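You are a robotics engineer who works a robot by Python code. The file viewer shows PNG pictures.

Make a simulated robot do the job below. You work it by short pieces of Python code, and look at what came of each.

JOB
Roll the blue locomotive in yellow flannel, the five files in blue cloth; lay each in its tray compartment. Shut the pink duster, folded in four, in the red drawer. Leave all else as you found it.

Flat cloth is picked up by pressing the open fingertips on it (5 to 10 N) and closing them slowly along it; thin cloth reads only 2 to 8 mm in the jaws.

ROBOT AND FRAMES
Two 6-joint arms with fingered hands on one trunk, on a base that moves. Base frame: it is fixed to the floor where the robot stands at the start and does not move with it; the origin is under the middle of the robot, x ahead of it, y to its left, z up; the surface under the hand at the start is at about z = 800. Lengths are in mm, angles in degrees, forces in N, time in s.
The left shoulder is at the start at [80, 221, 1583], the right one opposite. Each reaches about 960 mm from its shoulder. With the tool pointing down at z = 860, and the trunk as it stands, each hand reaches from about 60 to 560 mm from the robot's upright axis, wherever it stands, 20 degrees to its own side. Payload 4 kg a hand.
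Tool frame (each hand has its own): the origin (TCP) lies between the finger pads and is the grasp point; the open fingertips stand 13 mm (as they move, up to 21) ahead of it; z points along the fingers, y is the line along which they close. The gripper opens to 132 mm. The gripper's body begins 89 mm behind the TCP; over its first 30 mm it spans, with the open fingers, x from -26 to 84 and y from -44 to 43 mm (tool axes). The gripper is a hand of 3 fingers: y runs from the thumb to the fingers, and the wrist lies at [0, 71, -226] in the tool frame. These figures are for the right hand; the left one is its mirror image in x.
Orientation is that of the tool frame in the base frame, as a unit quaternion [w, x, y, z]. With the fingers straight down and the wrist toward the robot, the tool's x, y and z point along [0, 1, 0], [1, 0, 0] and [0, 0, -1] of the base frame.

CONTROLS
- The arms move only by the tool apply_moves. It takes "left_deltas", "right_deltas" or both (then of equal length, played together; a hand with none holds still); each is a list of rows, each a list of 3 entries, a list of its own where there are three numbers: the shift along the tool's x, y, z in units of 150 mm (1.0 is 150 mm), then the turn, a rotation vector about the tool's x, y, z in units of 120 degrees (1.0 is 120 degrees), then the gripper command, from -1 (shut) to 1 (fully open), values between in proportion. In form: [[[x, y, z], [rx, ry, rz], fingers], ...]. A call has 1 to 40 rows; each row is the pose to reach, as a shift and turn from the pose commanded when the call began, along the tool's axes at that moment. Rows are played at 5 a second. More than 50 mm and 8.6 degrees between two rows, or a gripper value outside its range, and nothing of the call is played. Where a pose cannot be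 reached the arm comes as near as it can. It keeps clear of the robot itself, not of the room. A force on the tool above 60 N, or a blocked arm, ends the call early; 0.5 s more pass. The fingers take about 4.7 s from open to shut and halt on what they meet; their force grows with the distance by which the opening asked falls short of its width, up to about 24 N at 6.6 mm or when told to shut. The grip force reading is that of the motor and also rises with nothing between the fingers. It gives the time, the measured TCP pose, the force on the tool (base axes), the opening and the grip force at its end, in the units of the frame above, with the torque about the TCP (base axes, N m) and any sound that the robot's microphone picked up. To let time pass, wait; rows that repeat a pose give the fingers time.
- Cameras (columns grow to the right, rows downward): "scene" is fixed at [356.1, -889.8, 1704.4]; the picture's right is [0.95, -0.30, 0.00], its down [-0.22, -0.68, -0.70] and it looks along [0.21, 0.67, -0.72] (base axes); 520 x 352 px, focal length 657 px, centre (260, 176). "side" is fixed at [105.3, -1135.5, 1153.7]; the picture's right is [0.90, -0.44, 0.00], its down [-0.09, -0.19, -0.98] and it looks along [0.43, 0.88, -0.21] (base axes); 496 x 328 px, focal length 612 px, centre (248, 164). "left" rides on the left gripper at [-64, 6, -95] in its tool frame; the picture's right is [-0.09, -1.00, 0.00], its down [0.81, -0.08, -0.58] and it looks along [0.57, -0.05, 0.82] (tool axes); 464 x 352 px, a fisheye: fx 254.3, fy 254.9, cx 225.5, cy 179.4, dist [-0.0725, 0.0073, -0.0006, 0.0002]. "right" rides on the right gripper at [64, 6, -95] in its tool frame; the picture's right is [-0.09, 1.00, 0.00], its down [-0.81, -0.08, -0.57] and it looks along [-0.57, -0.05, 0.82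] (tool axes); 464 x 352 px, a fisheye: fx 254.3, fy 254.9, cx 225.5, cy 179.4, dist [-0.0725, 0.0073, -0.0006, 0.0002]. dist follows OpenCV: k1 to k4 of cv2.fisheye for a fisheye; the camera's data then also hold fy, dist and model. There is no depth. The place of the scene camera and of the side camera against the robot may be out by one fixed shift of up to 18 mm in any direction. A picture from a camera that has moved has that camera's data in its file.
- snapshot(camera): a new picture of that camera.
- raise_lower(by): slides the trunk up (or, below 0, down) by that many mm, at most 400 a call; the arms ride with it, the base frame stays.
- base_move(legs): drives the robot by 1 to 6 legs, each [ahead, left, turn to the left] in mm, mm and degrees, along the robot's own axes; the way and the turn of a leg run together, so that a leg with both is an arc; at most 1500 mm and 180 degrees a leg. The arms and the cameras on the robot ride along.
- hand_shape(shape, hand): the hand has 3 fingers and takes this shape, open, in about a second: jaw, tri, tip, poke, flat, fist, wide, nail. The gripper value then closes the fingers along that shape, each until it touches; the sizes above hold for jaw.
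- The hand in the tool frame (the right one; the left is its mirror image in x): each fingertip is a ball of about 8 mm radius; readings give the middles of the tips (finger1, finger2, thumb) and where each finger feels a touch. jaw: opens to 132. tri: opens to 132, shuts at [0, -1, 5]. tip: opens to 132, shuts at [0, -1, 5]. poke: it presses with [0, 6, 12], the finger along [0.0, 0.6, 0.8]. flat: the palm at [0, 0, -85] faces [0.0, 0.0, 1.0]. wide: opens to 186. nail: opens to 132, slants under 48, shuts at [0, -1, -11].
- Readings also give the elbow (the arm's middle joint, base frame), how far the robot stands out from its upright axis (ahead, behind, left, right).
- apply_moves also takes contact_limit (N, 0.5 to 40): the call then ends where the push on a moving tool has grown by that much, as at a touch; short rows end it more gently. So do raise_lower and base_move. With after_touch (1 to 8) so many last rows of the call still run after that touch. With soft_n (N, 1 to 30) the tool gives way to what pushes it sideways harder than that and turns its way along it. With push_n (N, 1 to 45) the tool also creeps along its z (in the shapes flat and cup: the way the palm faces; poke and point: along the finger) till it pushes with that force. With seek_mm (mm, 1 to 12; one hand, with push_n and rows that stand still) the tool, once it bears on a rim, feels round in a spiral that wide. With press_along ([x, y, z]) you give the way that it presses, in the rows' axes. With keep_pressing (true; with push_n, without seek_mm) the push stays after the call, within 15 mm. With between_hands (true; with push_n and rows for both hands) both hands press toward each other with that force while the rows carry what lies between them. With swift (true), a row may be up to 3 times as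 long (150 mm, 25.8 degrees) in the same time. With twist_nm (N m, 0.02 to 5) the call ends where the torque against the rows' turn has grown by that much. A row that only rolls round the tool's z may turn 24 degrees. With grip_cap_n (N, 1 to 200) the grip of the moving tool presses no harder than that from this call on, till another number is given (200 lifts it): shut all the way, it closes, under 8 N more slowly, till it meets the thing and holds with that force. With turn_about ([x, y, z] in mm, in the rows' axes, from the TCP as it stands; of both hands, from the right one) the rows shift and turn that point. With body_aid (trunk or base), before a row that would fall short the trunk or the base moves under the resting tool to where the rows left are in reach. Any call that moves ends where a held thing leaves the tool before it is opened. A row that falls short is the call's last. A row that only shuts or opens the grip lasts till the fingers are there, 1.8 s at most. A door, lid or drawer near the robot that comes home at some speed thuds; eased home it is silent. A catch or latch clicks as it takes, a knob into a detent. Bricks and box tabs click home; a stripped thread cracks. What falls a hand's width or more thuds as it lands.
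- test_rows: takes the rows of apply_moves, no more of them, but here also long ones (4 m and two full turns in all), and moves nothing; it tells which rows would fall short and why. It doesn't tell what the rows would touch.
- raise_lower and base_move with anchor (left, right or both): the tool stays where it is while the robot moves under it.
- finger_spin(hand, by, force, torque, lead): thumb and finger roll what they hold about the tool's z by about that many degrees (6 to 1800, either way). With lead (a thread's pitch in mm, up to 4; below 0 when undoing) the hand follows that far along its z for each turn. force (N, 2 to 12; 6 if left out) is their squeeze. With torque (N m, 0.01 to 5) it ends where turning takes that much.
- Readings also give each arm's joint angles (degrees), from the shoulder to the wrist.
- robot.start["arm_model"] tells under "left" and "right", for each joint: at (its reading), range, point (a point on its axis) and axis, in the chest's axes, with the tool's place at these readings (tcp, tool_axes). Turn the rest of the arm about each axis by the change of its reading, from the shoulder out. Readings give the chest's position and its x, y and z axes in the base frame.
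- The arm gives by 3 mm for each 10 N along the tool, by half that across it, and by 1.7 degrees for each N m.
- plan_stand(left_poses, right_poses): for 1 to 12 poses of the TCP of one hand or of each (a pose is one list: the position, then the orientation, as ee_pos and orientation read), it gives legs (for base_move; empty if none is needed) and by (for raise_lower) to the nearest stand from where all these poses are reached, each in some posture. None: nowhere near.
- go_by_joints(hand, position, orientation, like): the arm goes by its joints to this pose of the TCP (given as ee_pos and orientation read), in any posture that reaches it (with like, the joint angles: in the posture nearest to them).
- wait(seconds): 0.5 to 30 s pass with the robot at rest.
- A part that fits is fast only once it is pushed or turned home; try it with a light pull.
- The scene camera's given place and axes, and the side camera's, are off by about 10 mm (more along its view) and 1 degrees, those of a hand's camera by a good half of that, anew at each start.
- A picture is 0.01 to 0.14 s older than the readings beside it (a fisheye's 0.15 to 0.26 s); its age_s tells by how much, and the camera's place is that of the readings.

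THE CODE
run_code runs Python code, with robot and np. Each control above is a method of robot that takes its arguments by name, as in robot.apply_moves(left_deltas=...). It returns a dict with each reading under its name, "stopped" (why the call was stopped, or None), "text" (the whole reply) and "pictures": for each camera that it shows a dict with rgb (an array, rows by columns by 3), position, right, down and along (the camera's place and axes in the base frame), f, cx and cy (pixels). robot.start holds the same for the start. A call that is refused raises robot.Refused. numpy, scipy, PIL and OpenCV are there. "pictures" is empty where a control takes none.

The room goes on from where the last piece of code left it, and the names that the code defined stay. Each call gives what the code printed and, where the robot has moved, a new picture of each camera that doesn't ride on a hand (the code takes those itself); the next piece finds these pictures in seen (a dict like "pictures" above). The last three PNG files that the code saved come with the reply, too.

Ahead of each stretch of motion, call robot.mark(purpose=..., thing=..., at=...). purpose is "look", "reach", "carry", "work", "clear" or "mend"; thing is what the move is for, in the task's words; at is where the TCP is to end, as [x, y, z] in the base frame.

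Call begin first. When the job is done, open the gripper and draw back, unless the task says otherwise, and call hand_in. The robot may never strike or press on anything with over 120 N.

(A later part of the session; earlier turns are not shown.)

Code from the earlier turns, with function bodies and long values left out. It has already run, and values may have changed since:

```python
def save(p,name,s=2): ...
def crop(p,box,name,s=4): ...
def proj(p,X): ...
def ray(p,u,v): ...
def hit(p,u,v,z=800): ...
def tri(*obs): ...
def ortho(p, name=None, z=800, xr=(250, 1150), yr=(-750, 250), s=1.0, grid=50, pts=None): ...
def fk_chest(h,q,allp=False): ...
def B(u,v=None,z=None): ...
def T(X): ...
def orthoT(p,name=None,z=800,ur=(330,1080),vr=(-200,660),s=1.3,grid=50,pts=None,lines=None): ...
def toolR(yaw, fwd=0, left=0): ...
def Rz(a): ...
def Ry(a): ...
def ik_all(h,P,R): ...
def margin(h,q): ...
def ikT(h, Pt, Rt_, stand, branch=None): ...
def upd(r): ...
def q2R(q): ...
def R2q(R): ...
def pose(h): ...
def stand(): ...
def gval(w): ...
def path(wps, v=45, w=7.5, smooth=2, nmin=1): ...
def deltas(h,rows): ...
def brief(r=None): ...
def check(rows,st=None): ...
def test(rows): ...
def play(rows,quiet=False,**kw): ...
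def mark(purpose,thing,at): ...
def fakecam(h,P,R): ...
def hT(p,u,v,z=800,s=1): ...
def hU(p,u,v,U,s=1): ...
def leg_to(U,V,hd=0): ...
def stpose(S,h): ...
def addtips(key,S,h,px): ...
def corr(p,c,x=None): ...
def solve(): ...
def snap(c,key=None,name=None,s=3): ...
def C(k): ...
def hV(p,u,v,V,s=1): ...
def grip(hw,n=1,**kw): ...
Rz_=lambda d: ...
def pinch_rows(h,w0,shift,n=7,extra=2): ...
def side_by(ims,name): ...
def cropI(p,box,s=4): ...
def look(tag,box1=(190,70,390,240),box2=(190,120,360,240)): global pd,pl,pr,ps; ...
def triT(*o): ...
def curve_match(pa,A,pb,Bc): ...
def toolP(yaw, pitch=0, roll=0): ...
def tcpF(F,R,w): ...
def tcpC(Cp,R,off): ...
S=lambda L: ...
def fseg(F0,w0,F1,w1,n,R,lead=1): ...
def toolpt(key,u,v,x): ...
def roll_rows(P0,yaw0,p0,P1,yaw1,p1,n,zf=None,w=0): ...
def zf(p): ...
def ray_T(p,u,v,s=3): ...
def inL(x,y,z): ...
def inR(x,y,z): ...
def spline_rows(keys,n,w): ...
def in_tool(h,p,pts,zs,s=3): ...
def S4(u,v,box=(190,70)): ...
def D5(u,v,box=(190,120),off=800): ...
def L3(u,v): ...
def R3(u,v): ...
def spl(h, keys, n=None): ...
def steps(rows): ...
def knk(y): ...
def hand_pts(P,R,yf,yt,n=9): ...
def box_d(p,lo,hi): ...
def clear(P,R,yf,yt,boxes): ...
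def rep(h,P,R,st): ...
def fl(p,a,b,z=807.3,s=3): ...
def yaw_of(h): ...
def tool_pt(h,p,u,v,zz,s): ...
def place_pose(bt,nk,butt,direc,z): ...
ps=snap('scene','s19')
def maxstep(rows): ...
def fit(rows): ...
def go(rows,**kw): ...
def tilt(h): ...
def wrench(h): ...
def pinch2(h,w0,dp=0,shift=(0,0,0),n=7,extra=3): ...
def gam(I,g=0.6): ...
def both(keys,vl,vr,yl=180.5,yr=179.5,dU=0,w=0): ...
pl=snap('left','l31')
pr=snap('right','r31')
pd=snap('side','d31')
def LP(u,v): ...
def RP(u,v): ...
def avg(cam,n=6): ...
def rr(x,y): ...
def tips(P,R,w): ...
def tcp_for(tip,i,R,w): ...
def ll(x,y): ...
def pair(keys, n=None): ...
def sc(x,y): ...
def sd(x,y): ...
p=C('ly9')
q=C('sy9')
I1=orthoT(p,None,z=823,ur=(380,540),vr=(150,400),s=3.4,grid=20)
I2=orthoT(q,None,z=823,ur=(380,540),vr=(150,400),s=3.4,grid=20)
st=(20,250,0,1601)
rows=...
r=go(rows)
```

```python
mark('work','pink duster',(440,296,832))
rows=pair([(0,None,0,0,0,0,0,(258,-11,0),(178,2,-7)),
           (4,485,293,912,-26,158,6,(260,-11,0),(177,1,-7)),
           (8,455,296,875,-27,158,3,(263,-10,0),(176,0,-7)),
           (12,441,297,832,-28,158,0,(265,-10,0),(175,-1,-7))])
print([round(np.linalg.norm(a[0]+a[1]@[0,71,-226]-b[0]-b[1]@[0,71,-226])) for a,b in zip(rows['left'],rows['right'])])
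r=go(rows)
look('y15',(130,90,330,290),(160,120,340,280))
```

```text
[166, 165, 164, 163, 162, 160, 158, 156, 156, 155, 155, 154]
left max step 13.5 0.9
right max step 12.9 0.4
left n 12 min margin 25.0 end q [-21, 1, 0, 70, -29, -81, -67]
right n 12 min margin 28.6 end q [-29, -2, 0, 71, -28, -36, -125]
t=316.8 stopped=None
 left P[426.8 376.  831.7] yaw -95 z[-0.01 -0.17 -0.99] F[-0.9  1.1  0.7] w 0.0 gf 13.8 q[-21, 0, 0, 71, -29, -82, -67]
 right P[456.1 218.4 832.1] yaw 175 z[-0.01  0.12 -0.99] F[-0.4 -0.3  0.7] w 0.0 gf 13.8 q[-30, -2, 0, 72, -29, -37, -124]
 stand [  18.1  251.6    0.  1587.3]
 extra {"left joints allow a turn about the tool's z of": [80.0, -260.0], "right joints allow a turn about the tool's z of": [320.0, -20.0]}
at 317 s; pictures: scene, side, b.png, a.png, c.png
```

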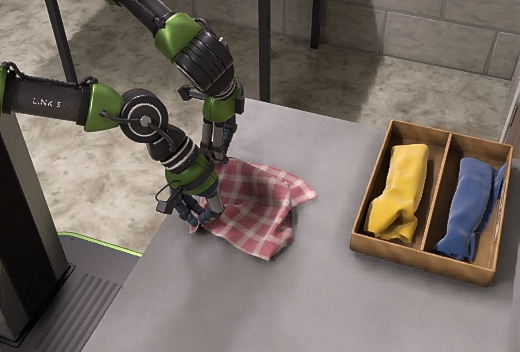

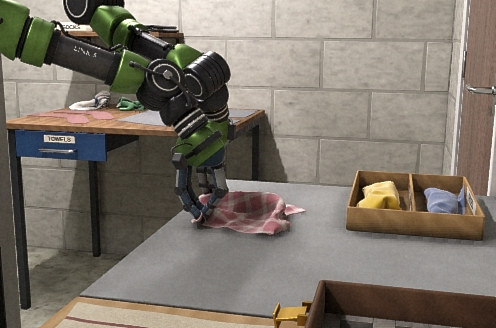

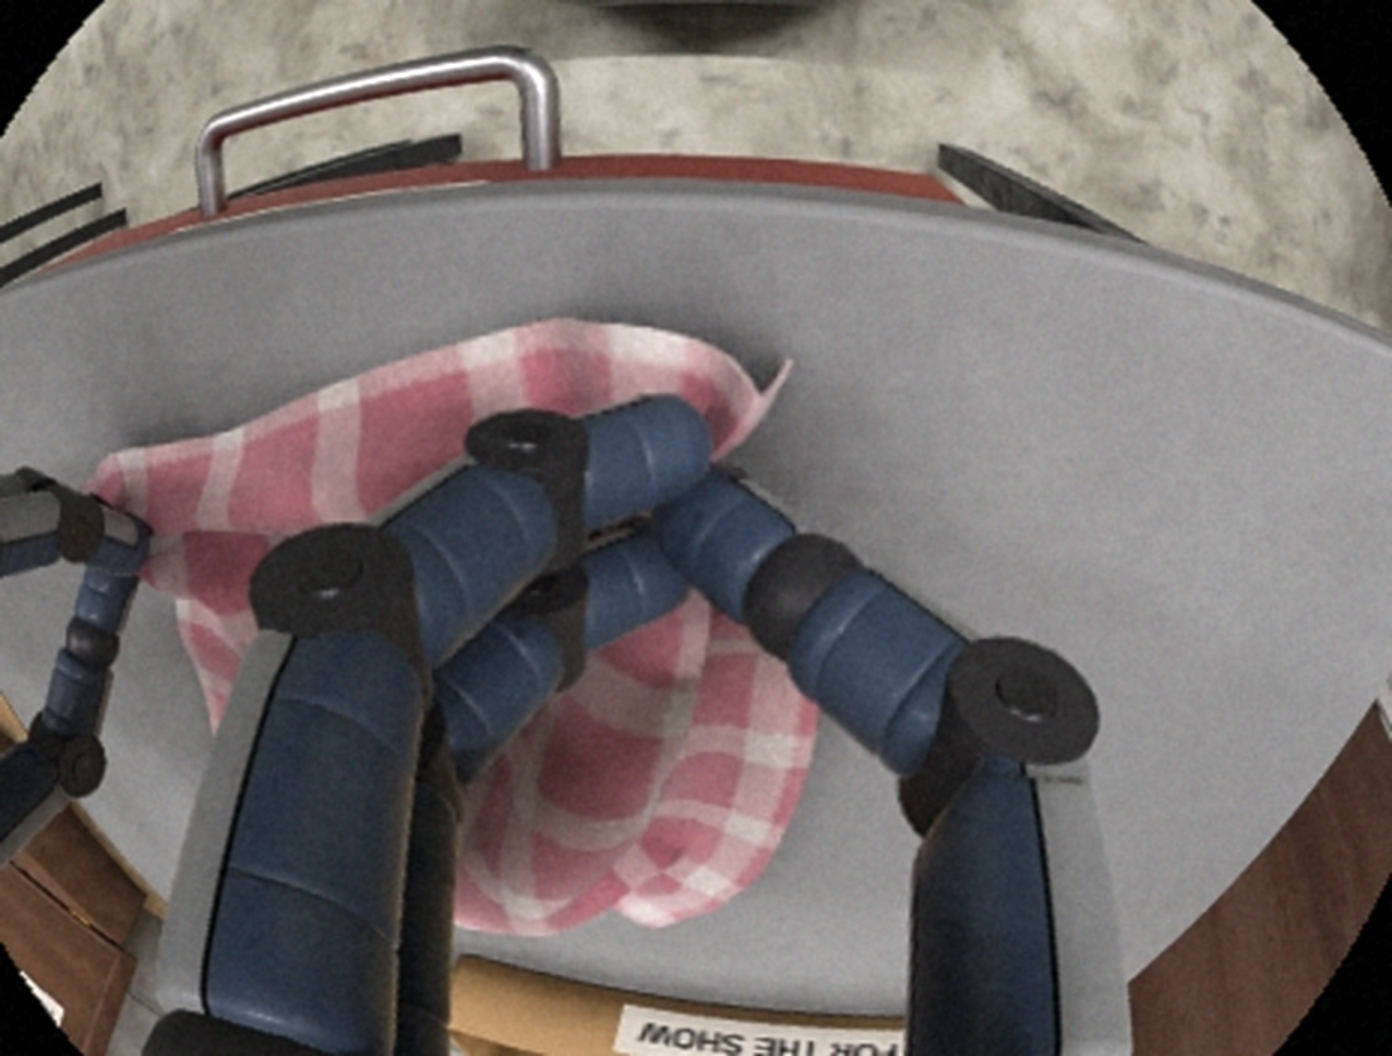

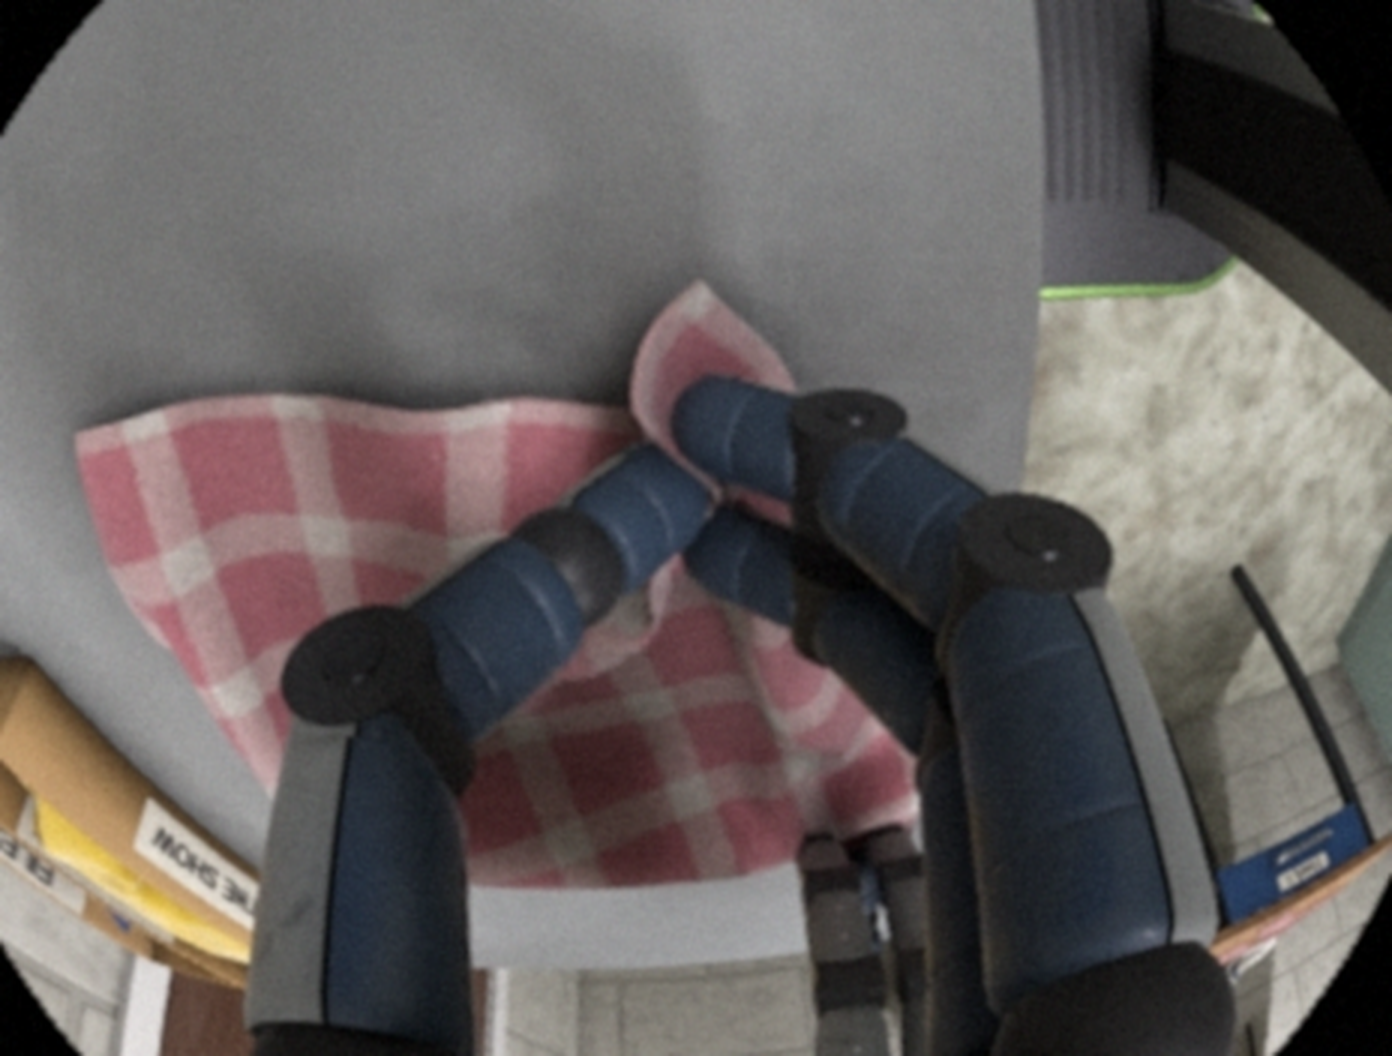

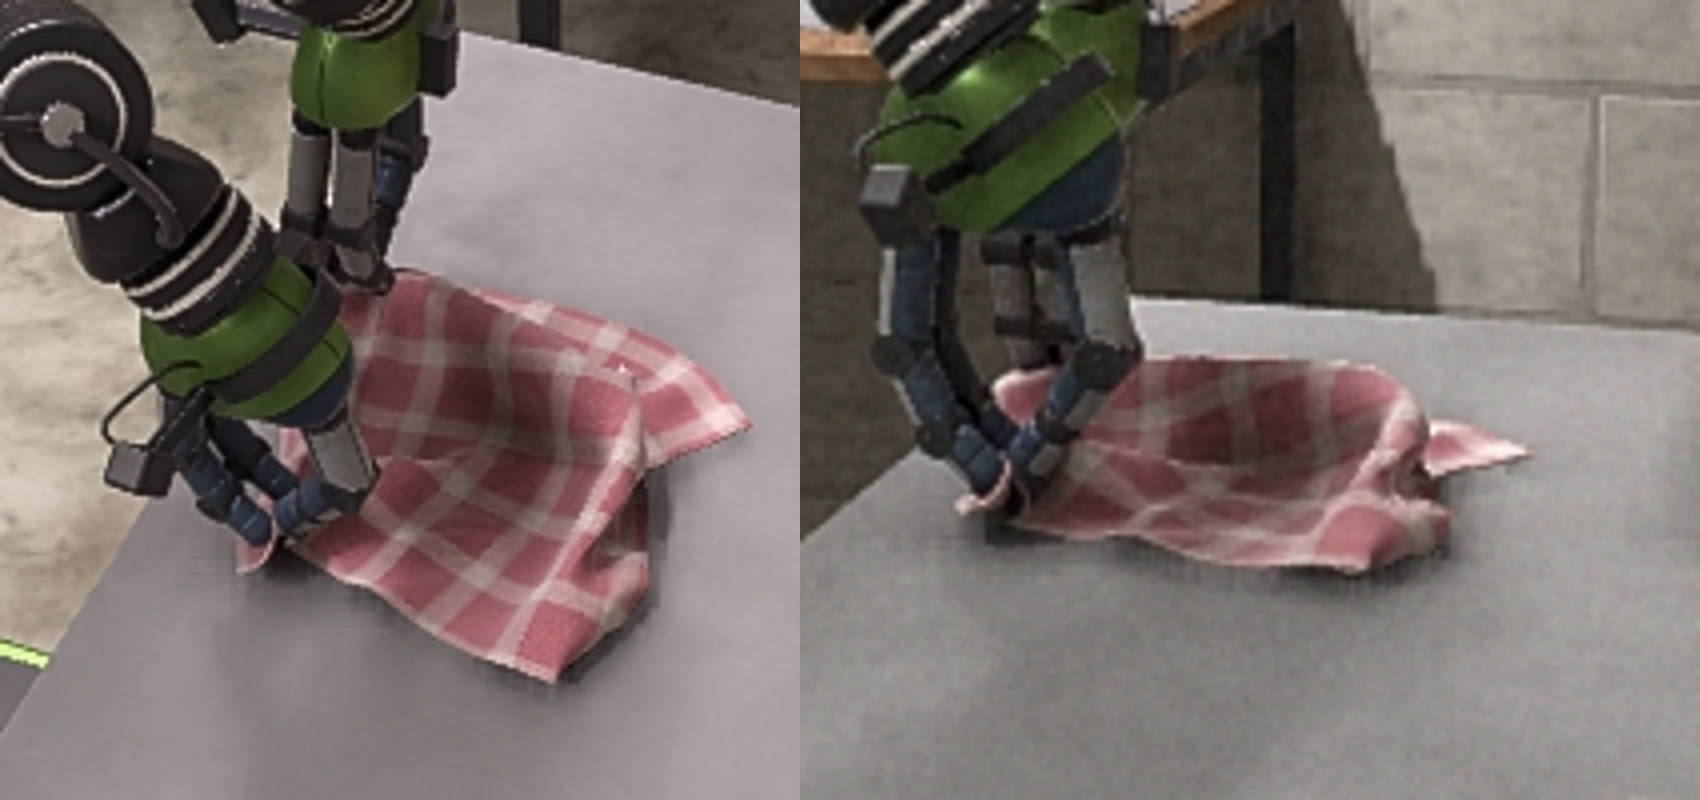

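```python
def tipsw(P,R,w): return tips(P,R,w)
RL=toolP(266,-6,0); RR=toolP(175,-1.6,-6)
def zfor(R,w,zt=809.7): return zt-tips(np.zeros(3),R,w)[:,2].min()
print(zfor(RL,0),zfor(RL,31),zfor(RR,0),zfor(RR,31), tips(np.zeros(3),RR,31).round(1), tips(np.zeros(3),RL,31).round(1))
mark('clear','pink duster',(427,398,816))
rows={'left':spl('left',[(0,None,(265,-10,0),0),(3,(426,377,zfor(RL,0)+2),(266,-6,0),0)]),
      'right':spl('right',[(0,None,(175,-1,-7),0),(3,(455,218,zfor(RR,0)+2),(175,-1.6,-6),0)])}
print(np.linalg.norm(rows['left'][-1][0]+RL@[0,71,-226]-rows['right'][-1][0]-RR@[0,71,-226]))
r=go(rows)
L=[];R_=[]
for w in (0,0,0,14,18,22,26,30,33,33):
    f=w/33
    L.append((np.array([426+1.0*f,377+20*f,zfor(RL,w)]),RL,w)); R_.append((np.array([455-16*f,218+1.4*f,zfor(RR,w)]),RR,w))
r=play({'left':L,'right':R_},push_n=4)
look('y16',(130,90,330,290),(160,120,340,280))
```

```text
814.5456738265947 816.1658650072433 815.6927736400942 815.2599882398789 [[-24.9  -9.3  -5.6]
 [-22.7  14.5  -3.1]
 [ 23.6  -1.6  -4.6]] [[ 10.3 -25.   -2.5]
 [-13.7 -23.3  -2.5]
 [  1.6  23.2  -6.5]]
134.52370500439977
left max step 5.1 1.4
right max step 4.8 0.4
left n 3 min margin 33.6 end q [-23, 3, 0, 64, -32, -81, -61]
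right n 3 min margin 47.7 end q [-30, 0, 0, 66, -30, -35, -123]
t=317.9 stopped=None
 left P[426.2 376.5 817.3] yaw -94 z[-0.01 -0.11 -0.99] F[-1.1  0.5  1.8] w 0.0 gf 14.1 q[-23, 2, 0, 66, -32, -82, -62]
 right P[454.6 217.9 817.8] yaw 175 z[-0.01  0.11 -0.99] F[-0.2 -0.3  0.8] w 0.0 gf 13.8 q[-30, 0, 0, 68, -30, -35, -122]
 stand [  17.9  251.2    0.  1587.4]
 extra {"left joints allow a turn about the tool's z of": [80.0, -250.0], "right joints allow a turn about the tool's z of": [40.0, -20.0]}
t=320.5 stopped=None
 left P[427.3 397.3 817.9] yaw -94 z[-0.01 -0.1  -1.  ] F[-0.4  1.4  5.8] w 37.4 gf 0.1 q[-21, 2, 0, 66, -33, -81, -64]
 right P[439.2 219.4 815.4] yaw 175 z[-0.02  0.11 -0.99] F[-0.4 -0.5  3.5] w 31.7 gf 0.0 q[-32, -2, 0, 69, -31, -36, -121]
 stand [  16.9  251.5    0.  1587.5]
 extra {'right_touch': [None, None, [5.2, -24.2, 14.1]], "left joints allow a turn about the tool's z of": [80.0, -260.0], "right joints allow a turn about the tool's z of": [320.0, -20.0]}
at 320 s; pictures: scene, side, b.png, a.png, c.png
```

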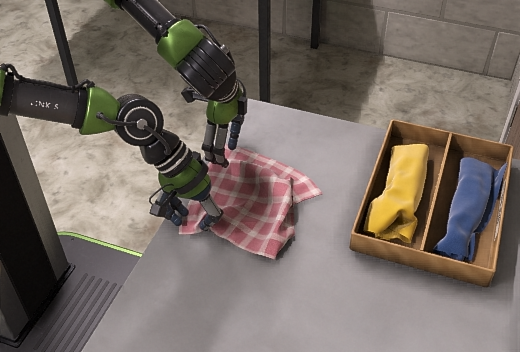

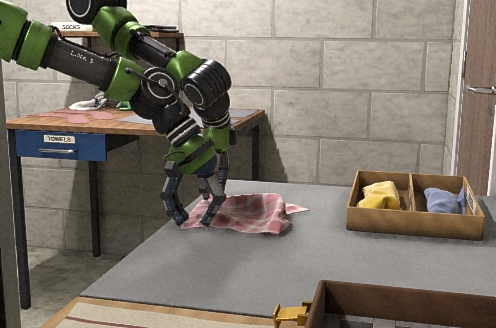

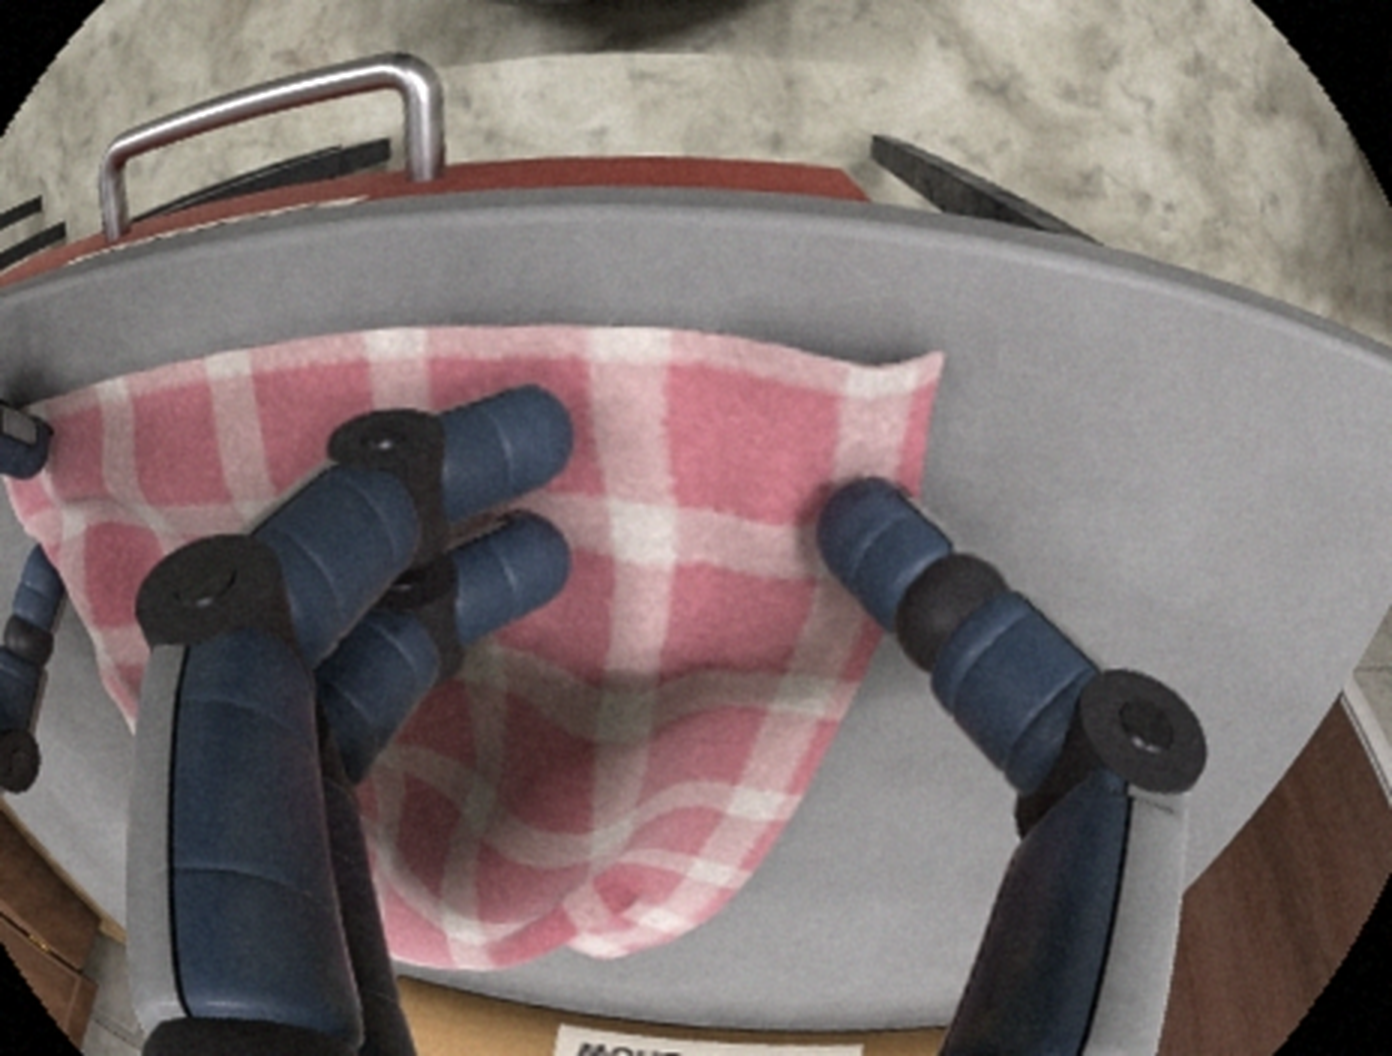

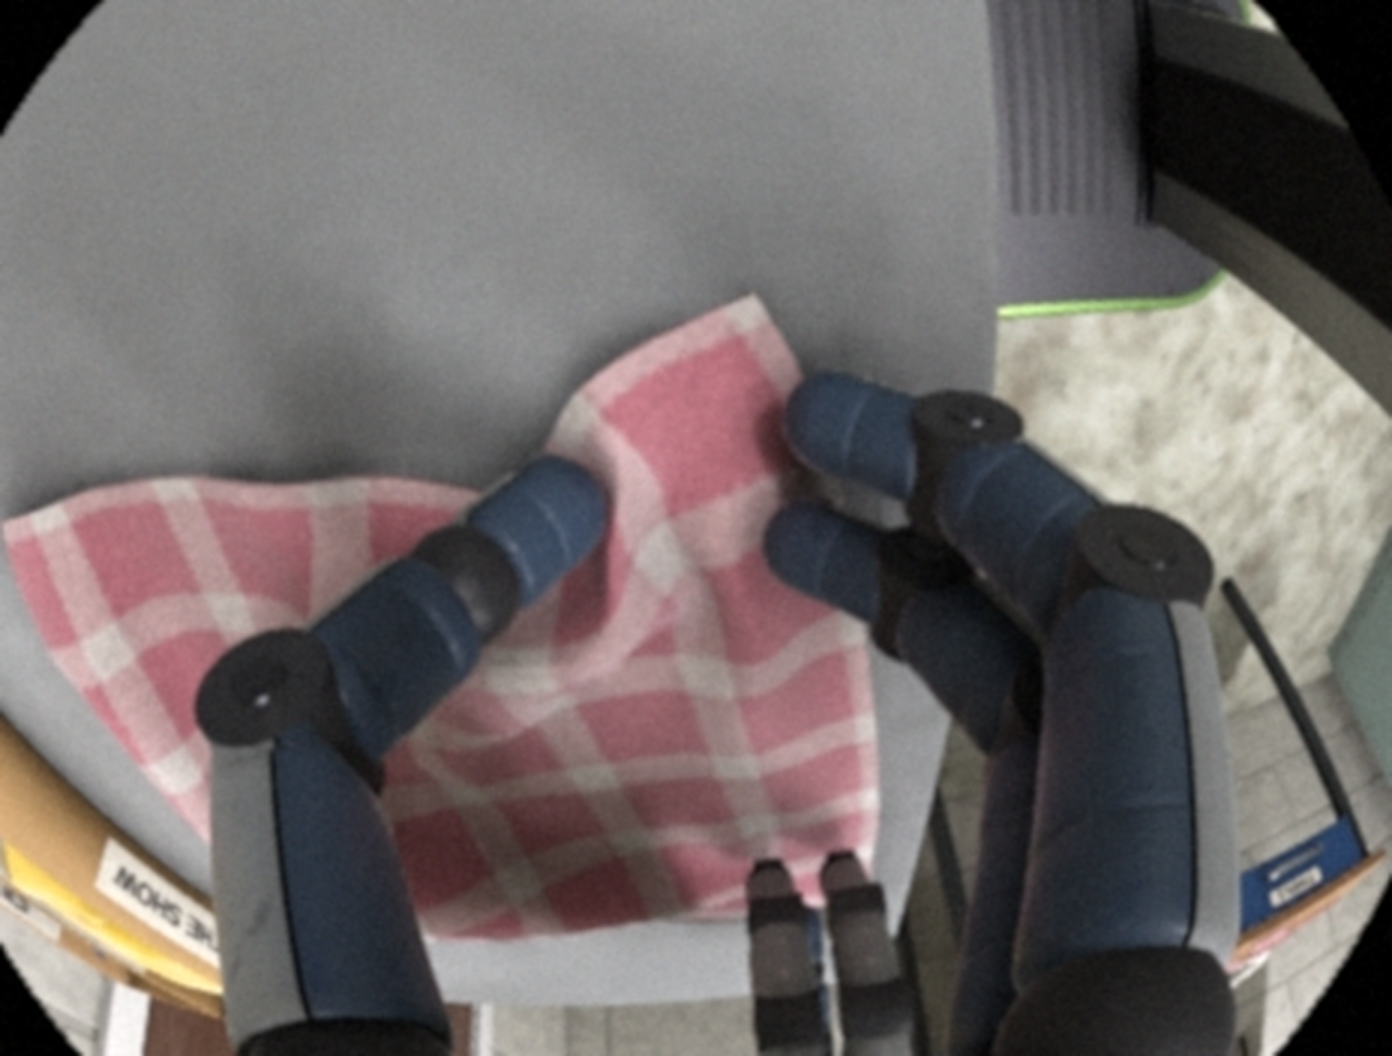

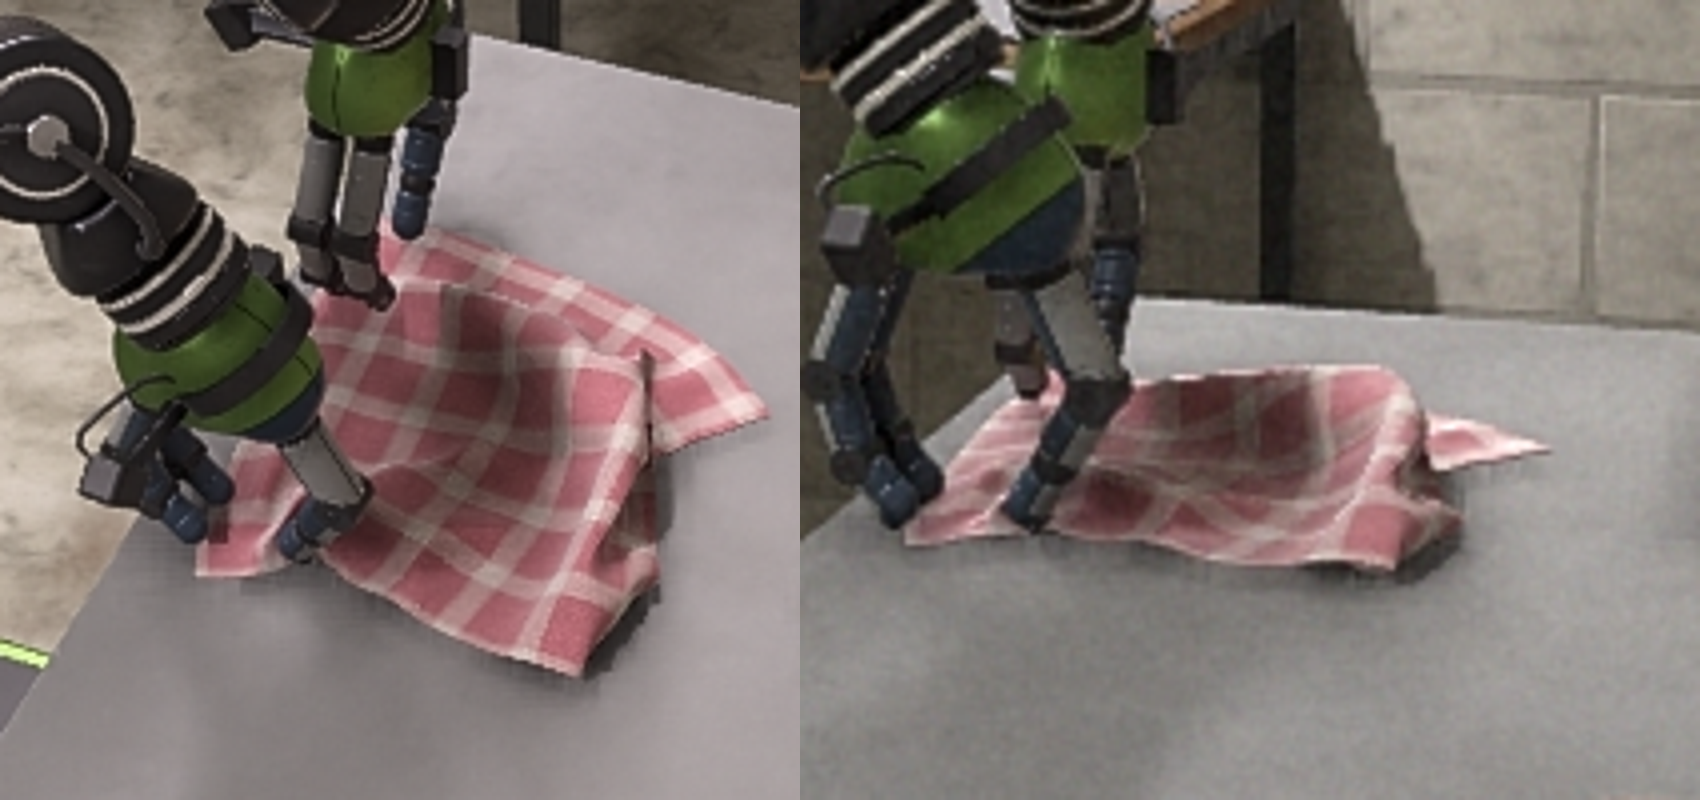

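```python
I1=orthoT(ps,None,z=802,ur=(380,680),vr=(160,460),s=2.6,grid=20)
I2=orthoT(pl,None,z=802,ur=(380,680),vr=(260,460),s=2.6,grid=20)
I3=orthoT(pr,None,z=802,ur=(380,680),vr=(160,340),s=2.6,grid=20)
side_by([I1,I2,I3],'a.png')
```

```text
at 320 s; pictures: a.png
```

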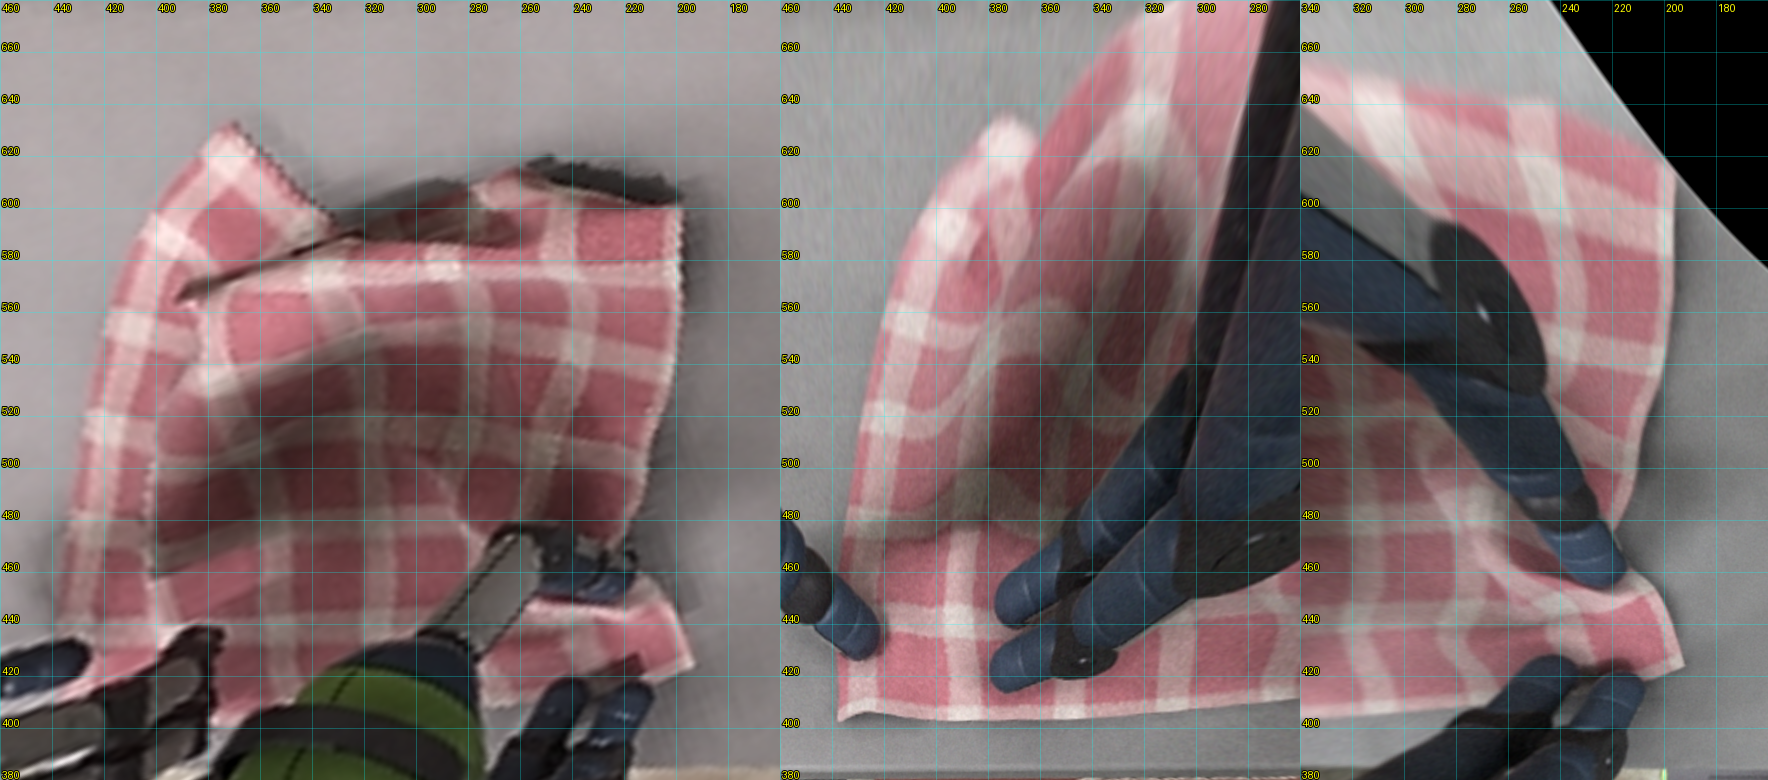

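```python
mark('reach','pink duster',(521,407,845))
rows={'left':spl('left',[(0,None,(266,-6,0),31),(2,(429,399,832),(260,-6,0),31),(7,(470,412,868),(226,-3,2),31),(13,(521,409,848),(186,-0.7,5),31)]),
      'right':spl('right',[(0,None,(175,-1.6,-6),31),(2,(440,219,832),(175,-1.6,-6),31),(7,(475,222,862),(177,-1,-6),31),(13,(508,229,848),(179,-1,-5),31)])}
print(tips(*rows['left'][-1][:2],31).round(1),tips(*rows['right'][-1][:2],31).round(1))
r=go(rows)
look('y17',(130,90,330,290),(160,120,340,280))
```

```text
[[498.6 394.2 844.4]
 [496.1 418.  842.3]
 [544.7 411.1 843.7]] [[483.9 217.9 842.4]
 [484.4 241.8 844.5]
 [531.7 228.9 843.6]]
left max step 13.7 7.7
right max step 11.3 0.5
left n 13 min margin 14.3 end q [-8, 2, 0, 70, -10, -33, -158]
right n 13 min margin 36.6 end q [-27, 6, 0, 65, -24, -36, -135]
t=323.6 stopped=None
 left P[521.3 409.  845.3] yaw -174 z[-0.01 -0.09 -1.  ] F[-0.8  0.5  0.5] w 31.4 gf 0.0 q[-8, 1, 0, 71, -9, -33, -158]
 right P[508.  229.5 846.9] yaw 179 z[-0.02  0.09 -1.  ] F[-0.4 -0.1  0.6] w 30.4 gf 0.0 q[-28, 6, 0, 66, -24, -37, -134]
 stand [  19.1  251.8    0.  1587.3]
 extra {"left joints allow a turn about the tool's z of": [0.0, -340.0], "right joints allow a turn about the tool's z of": [110.0, -20.0]}
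at 324 s; pictures: scene, side, b.png, a.png, c.png
```

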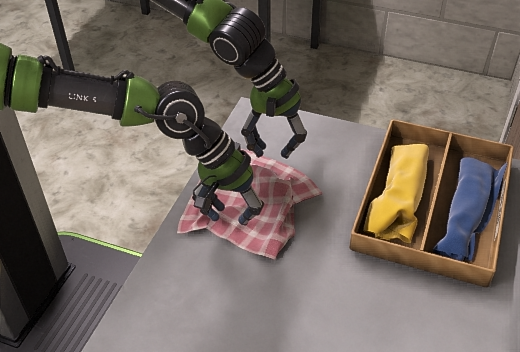

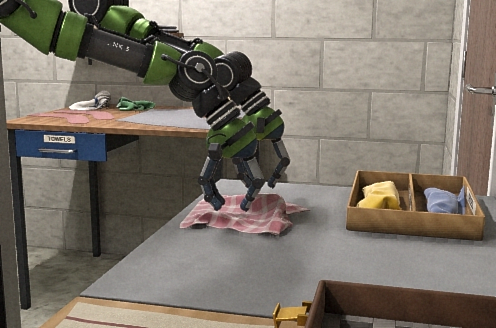

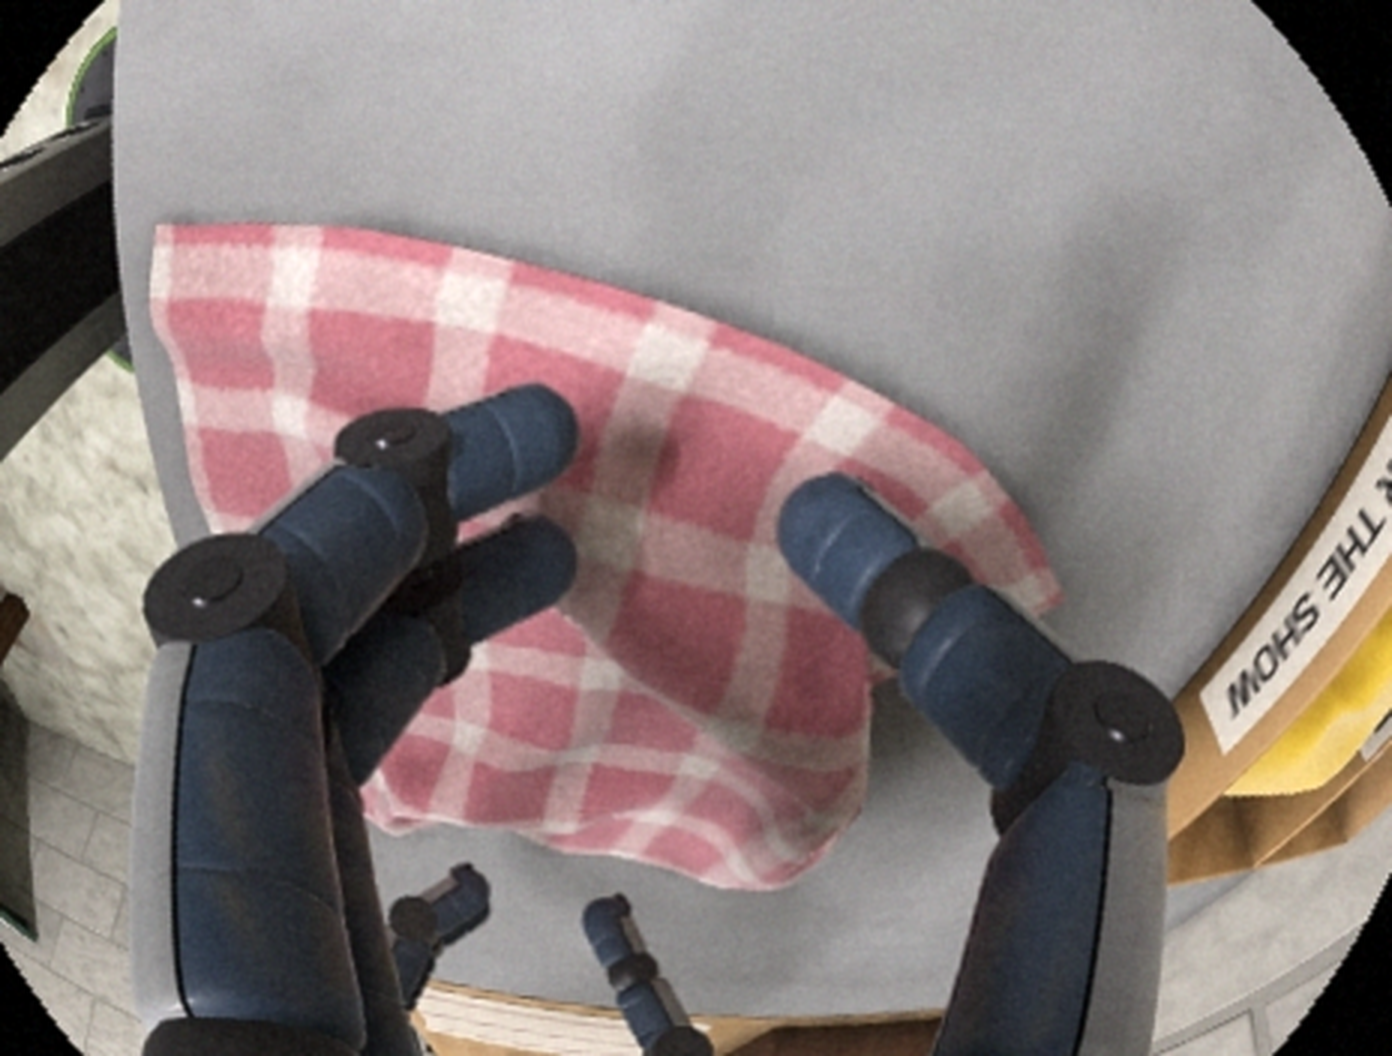

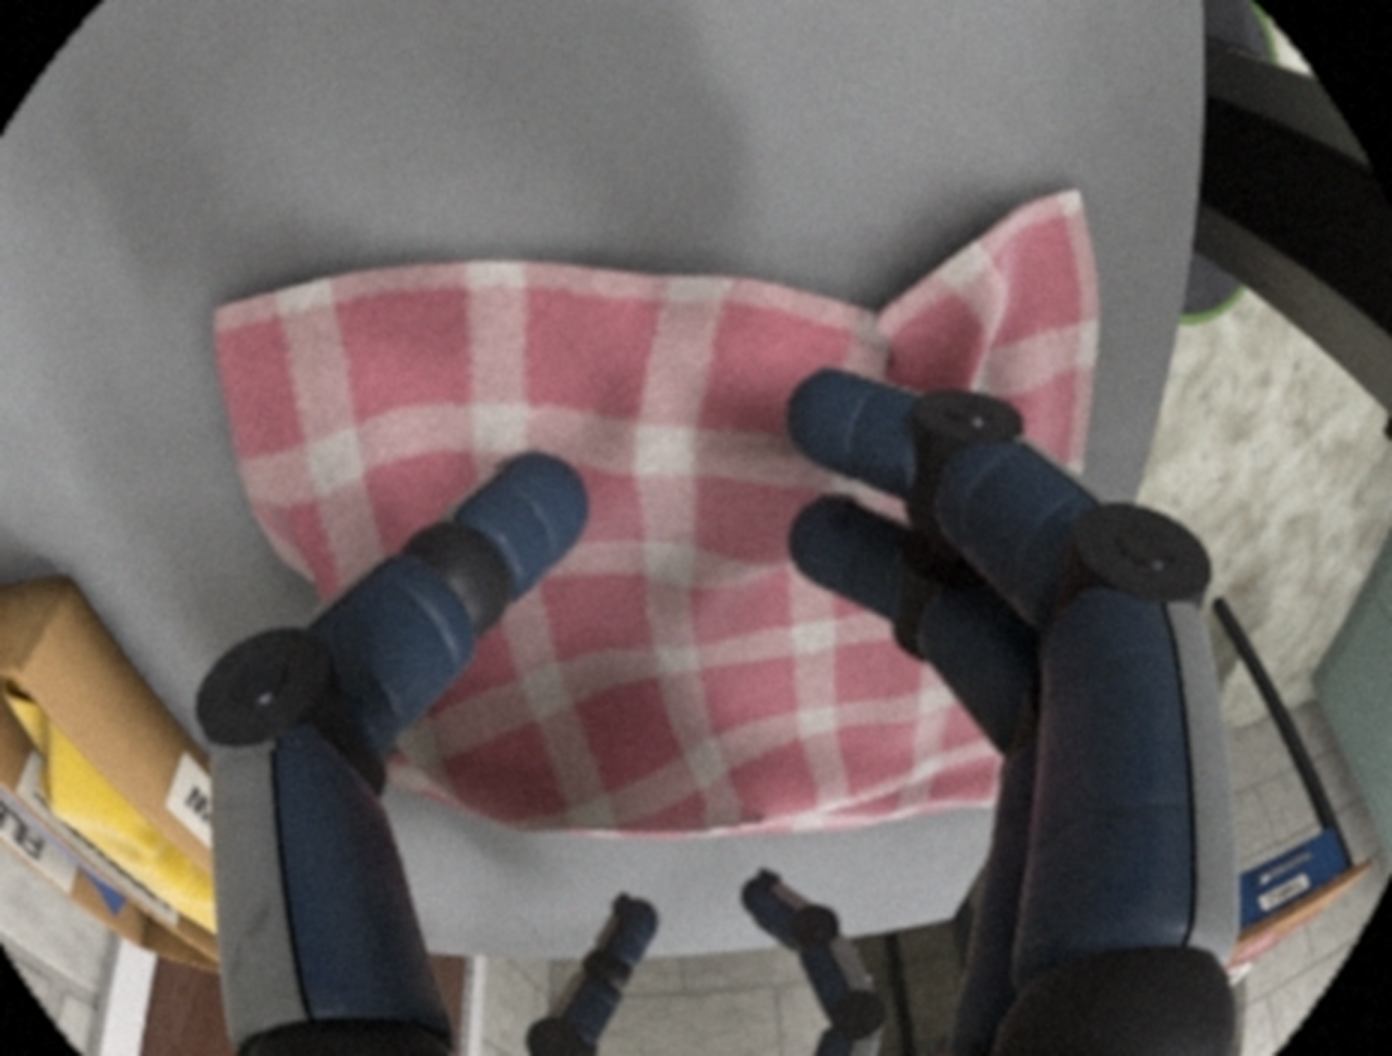

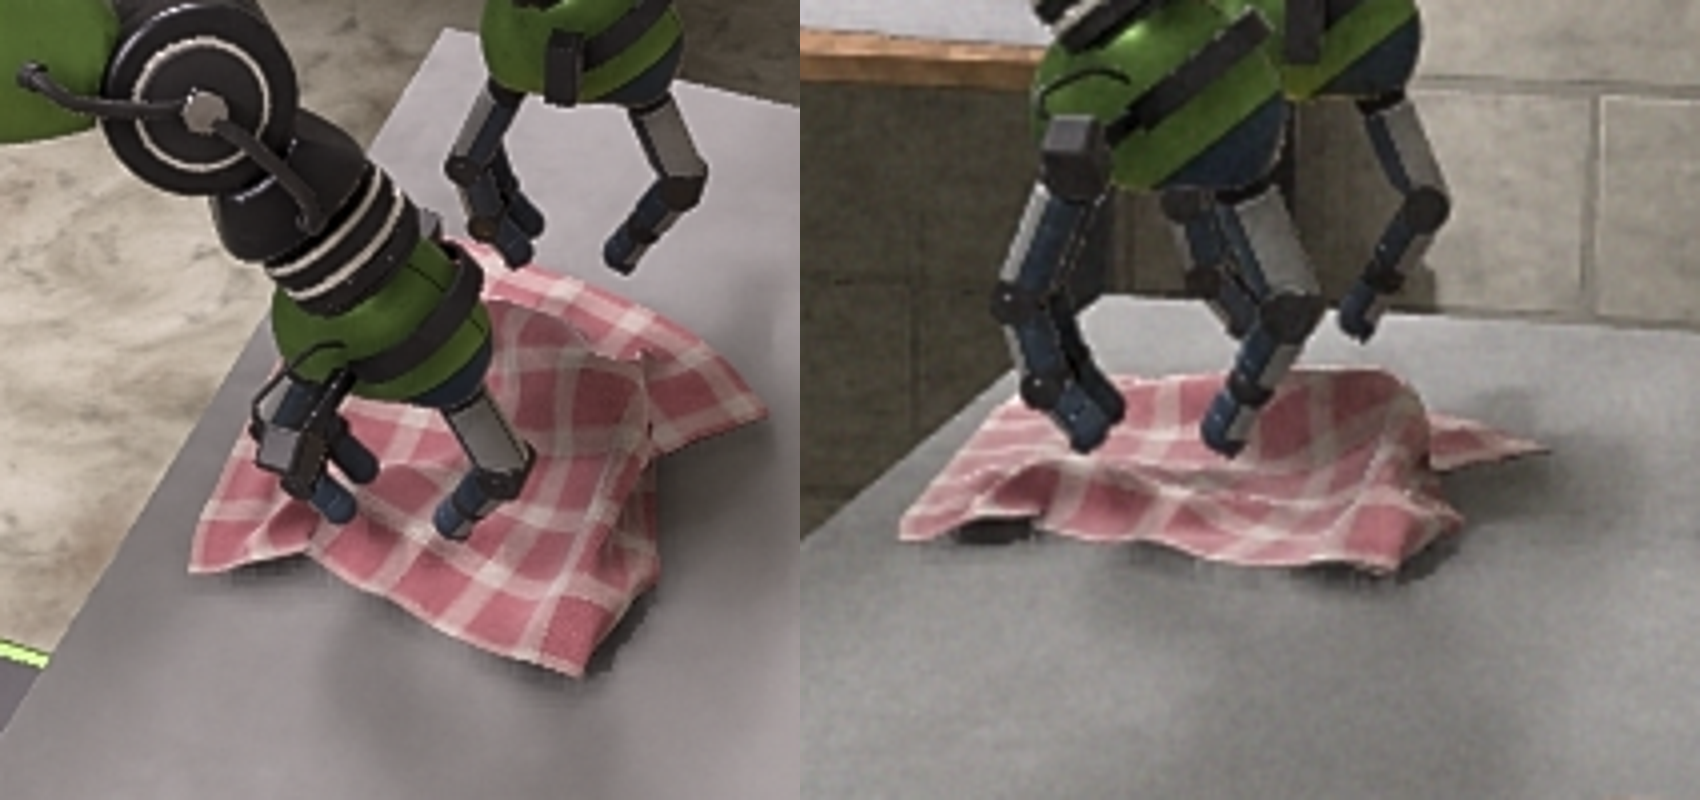

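```python
tl=tips(*pose('left'),31); tr=tips(*pose('right'),31)
I1=orthoT(pl,None,z=802,ur=(400,640),vr=(330,450),s=4.5,grid=10,pts=list(tl))
I2=orthoT(pr,None,z=804,ur=(400,640),vr=(180,300),s=4.5,grid=10,pts=list(tr))
I3=orthoT(ps,None,z=804,ur=(400,640),vr=(180,300),s=4.5,grid=10,pts=list(tr))
side_by([I1,I2,I3],'a.png')
def sc(x,y): return (ps,130+x/4,90+y/4)
def sd(x,y): return (pd,160+(x-800)/5,120+y/5)
for nm,a,b,c in (('A',(1078,190),(190,571),(899,539)),('b37',(965,252),(258,556),(968,520)),('b76',(870,320),(310,555),(1040,520)),('b114',(697,277),(400,598),(1148,541)),('b153',(497,262),(460,643),(1240,565)),('b191',(303,284),(535,663),(1335,566))):
    print(nm,triT(rr(*a),sc(*b),sd(*c)))
```

```text
A (array([421.9, 192.4, 804.3]), array([1.1, 0.7, 0.5]))
b37 (array([447.4, 205.6, 808.9]), array([3.3, 1.8, 3.9]))
b76 (array([468.1, 218.5, 806.7]), array([1.8, 0.8, 1.5]))
b114 (array([508.2, 211.1, 802.8]), array([6.4, 5.1, 2.2]))
b153 (array([543.9, 201.5, 799.2]), array([3.7, 2.2, 3.1]))
b191 (array([581.3, 195.1, 805.6]), array([1.9, 1.1, 0.9]))
at 324 s; pictures: a.png
```

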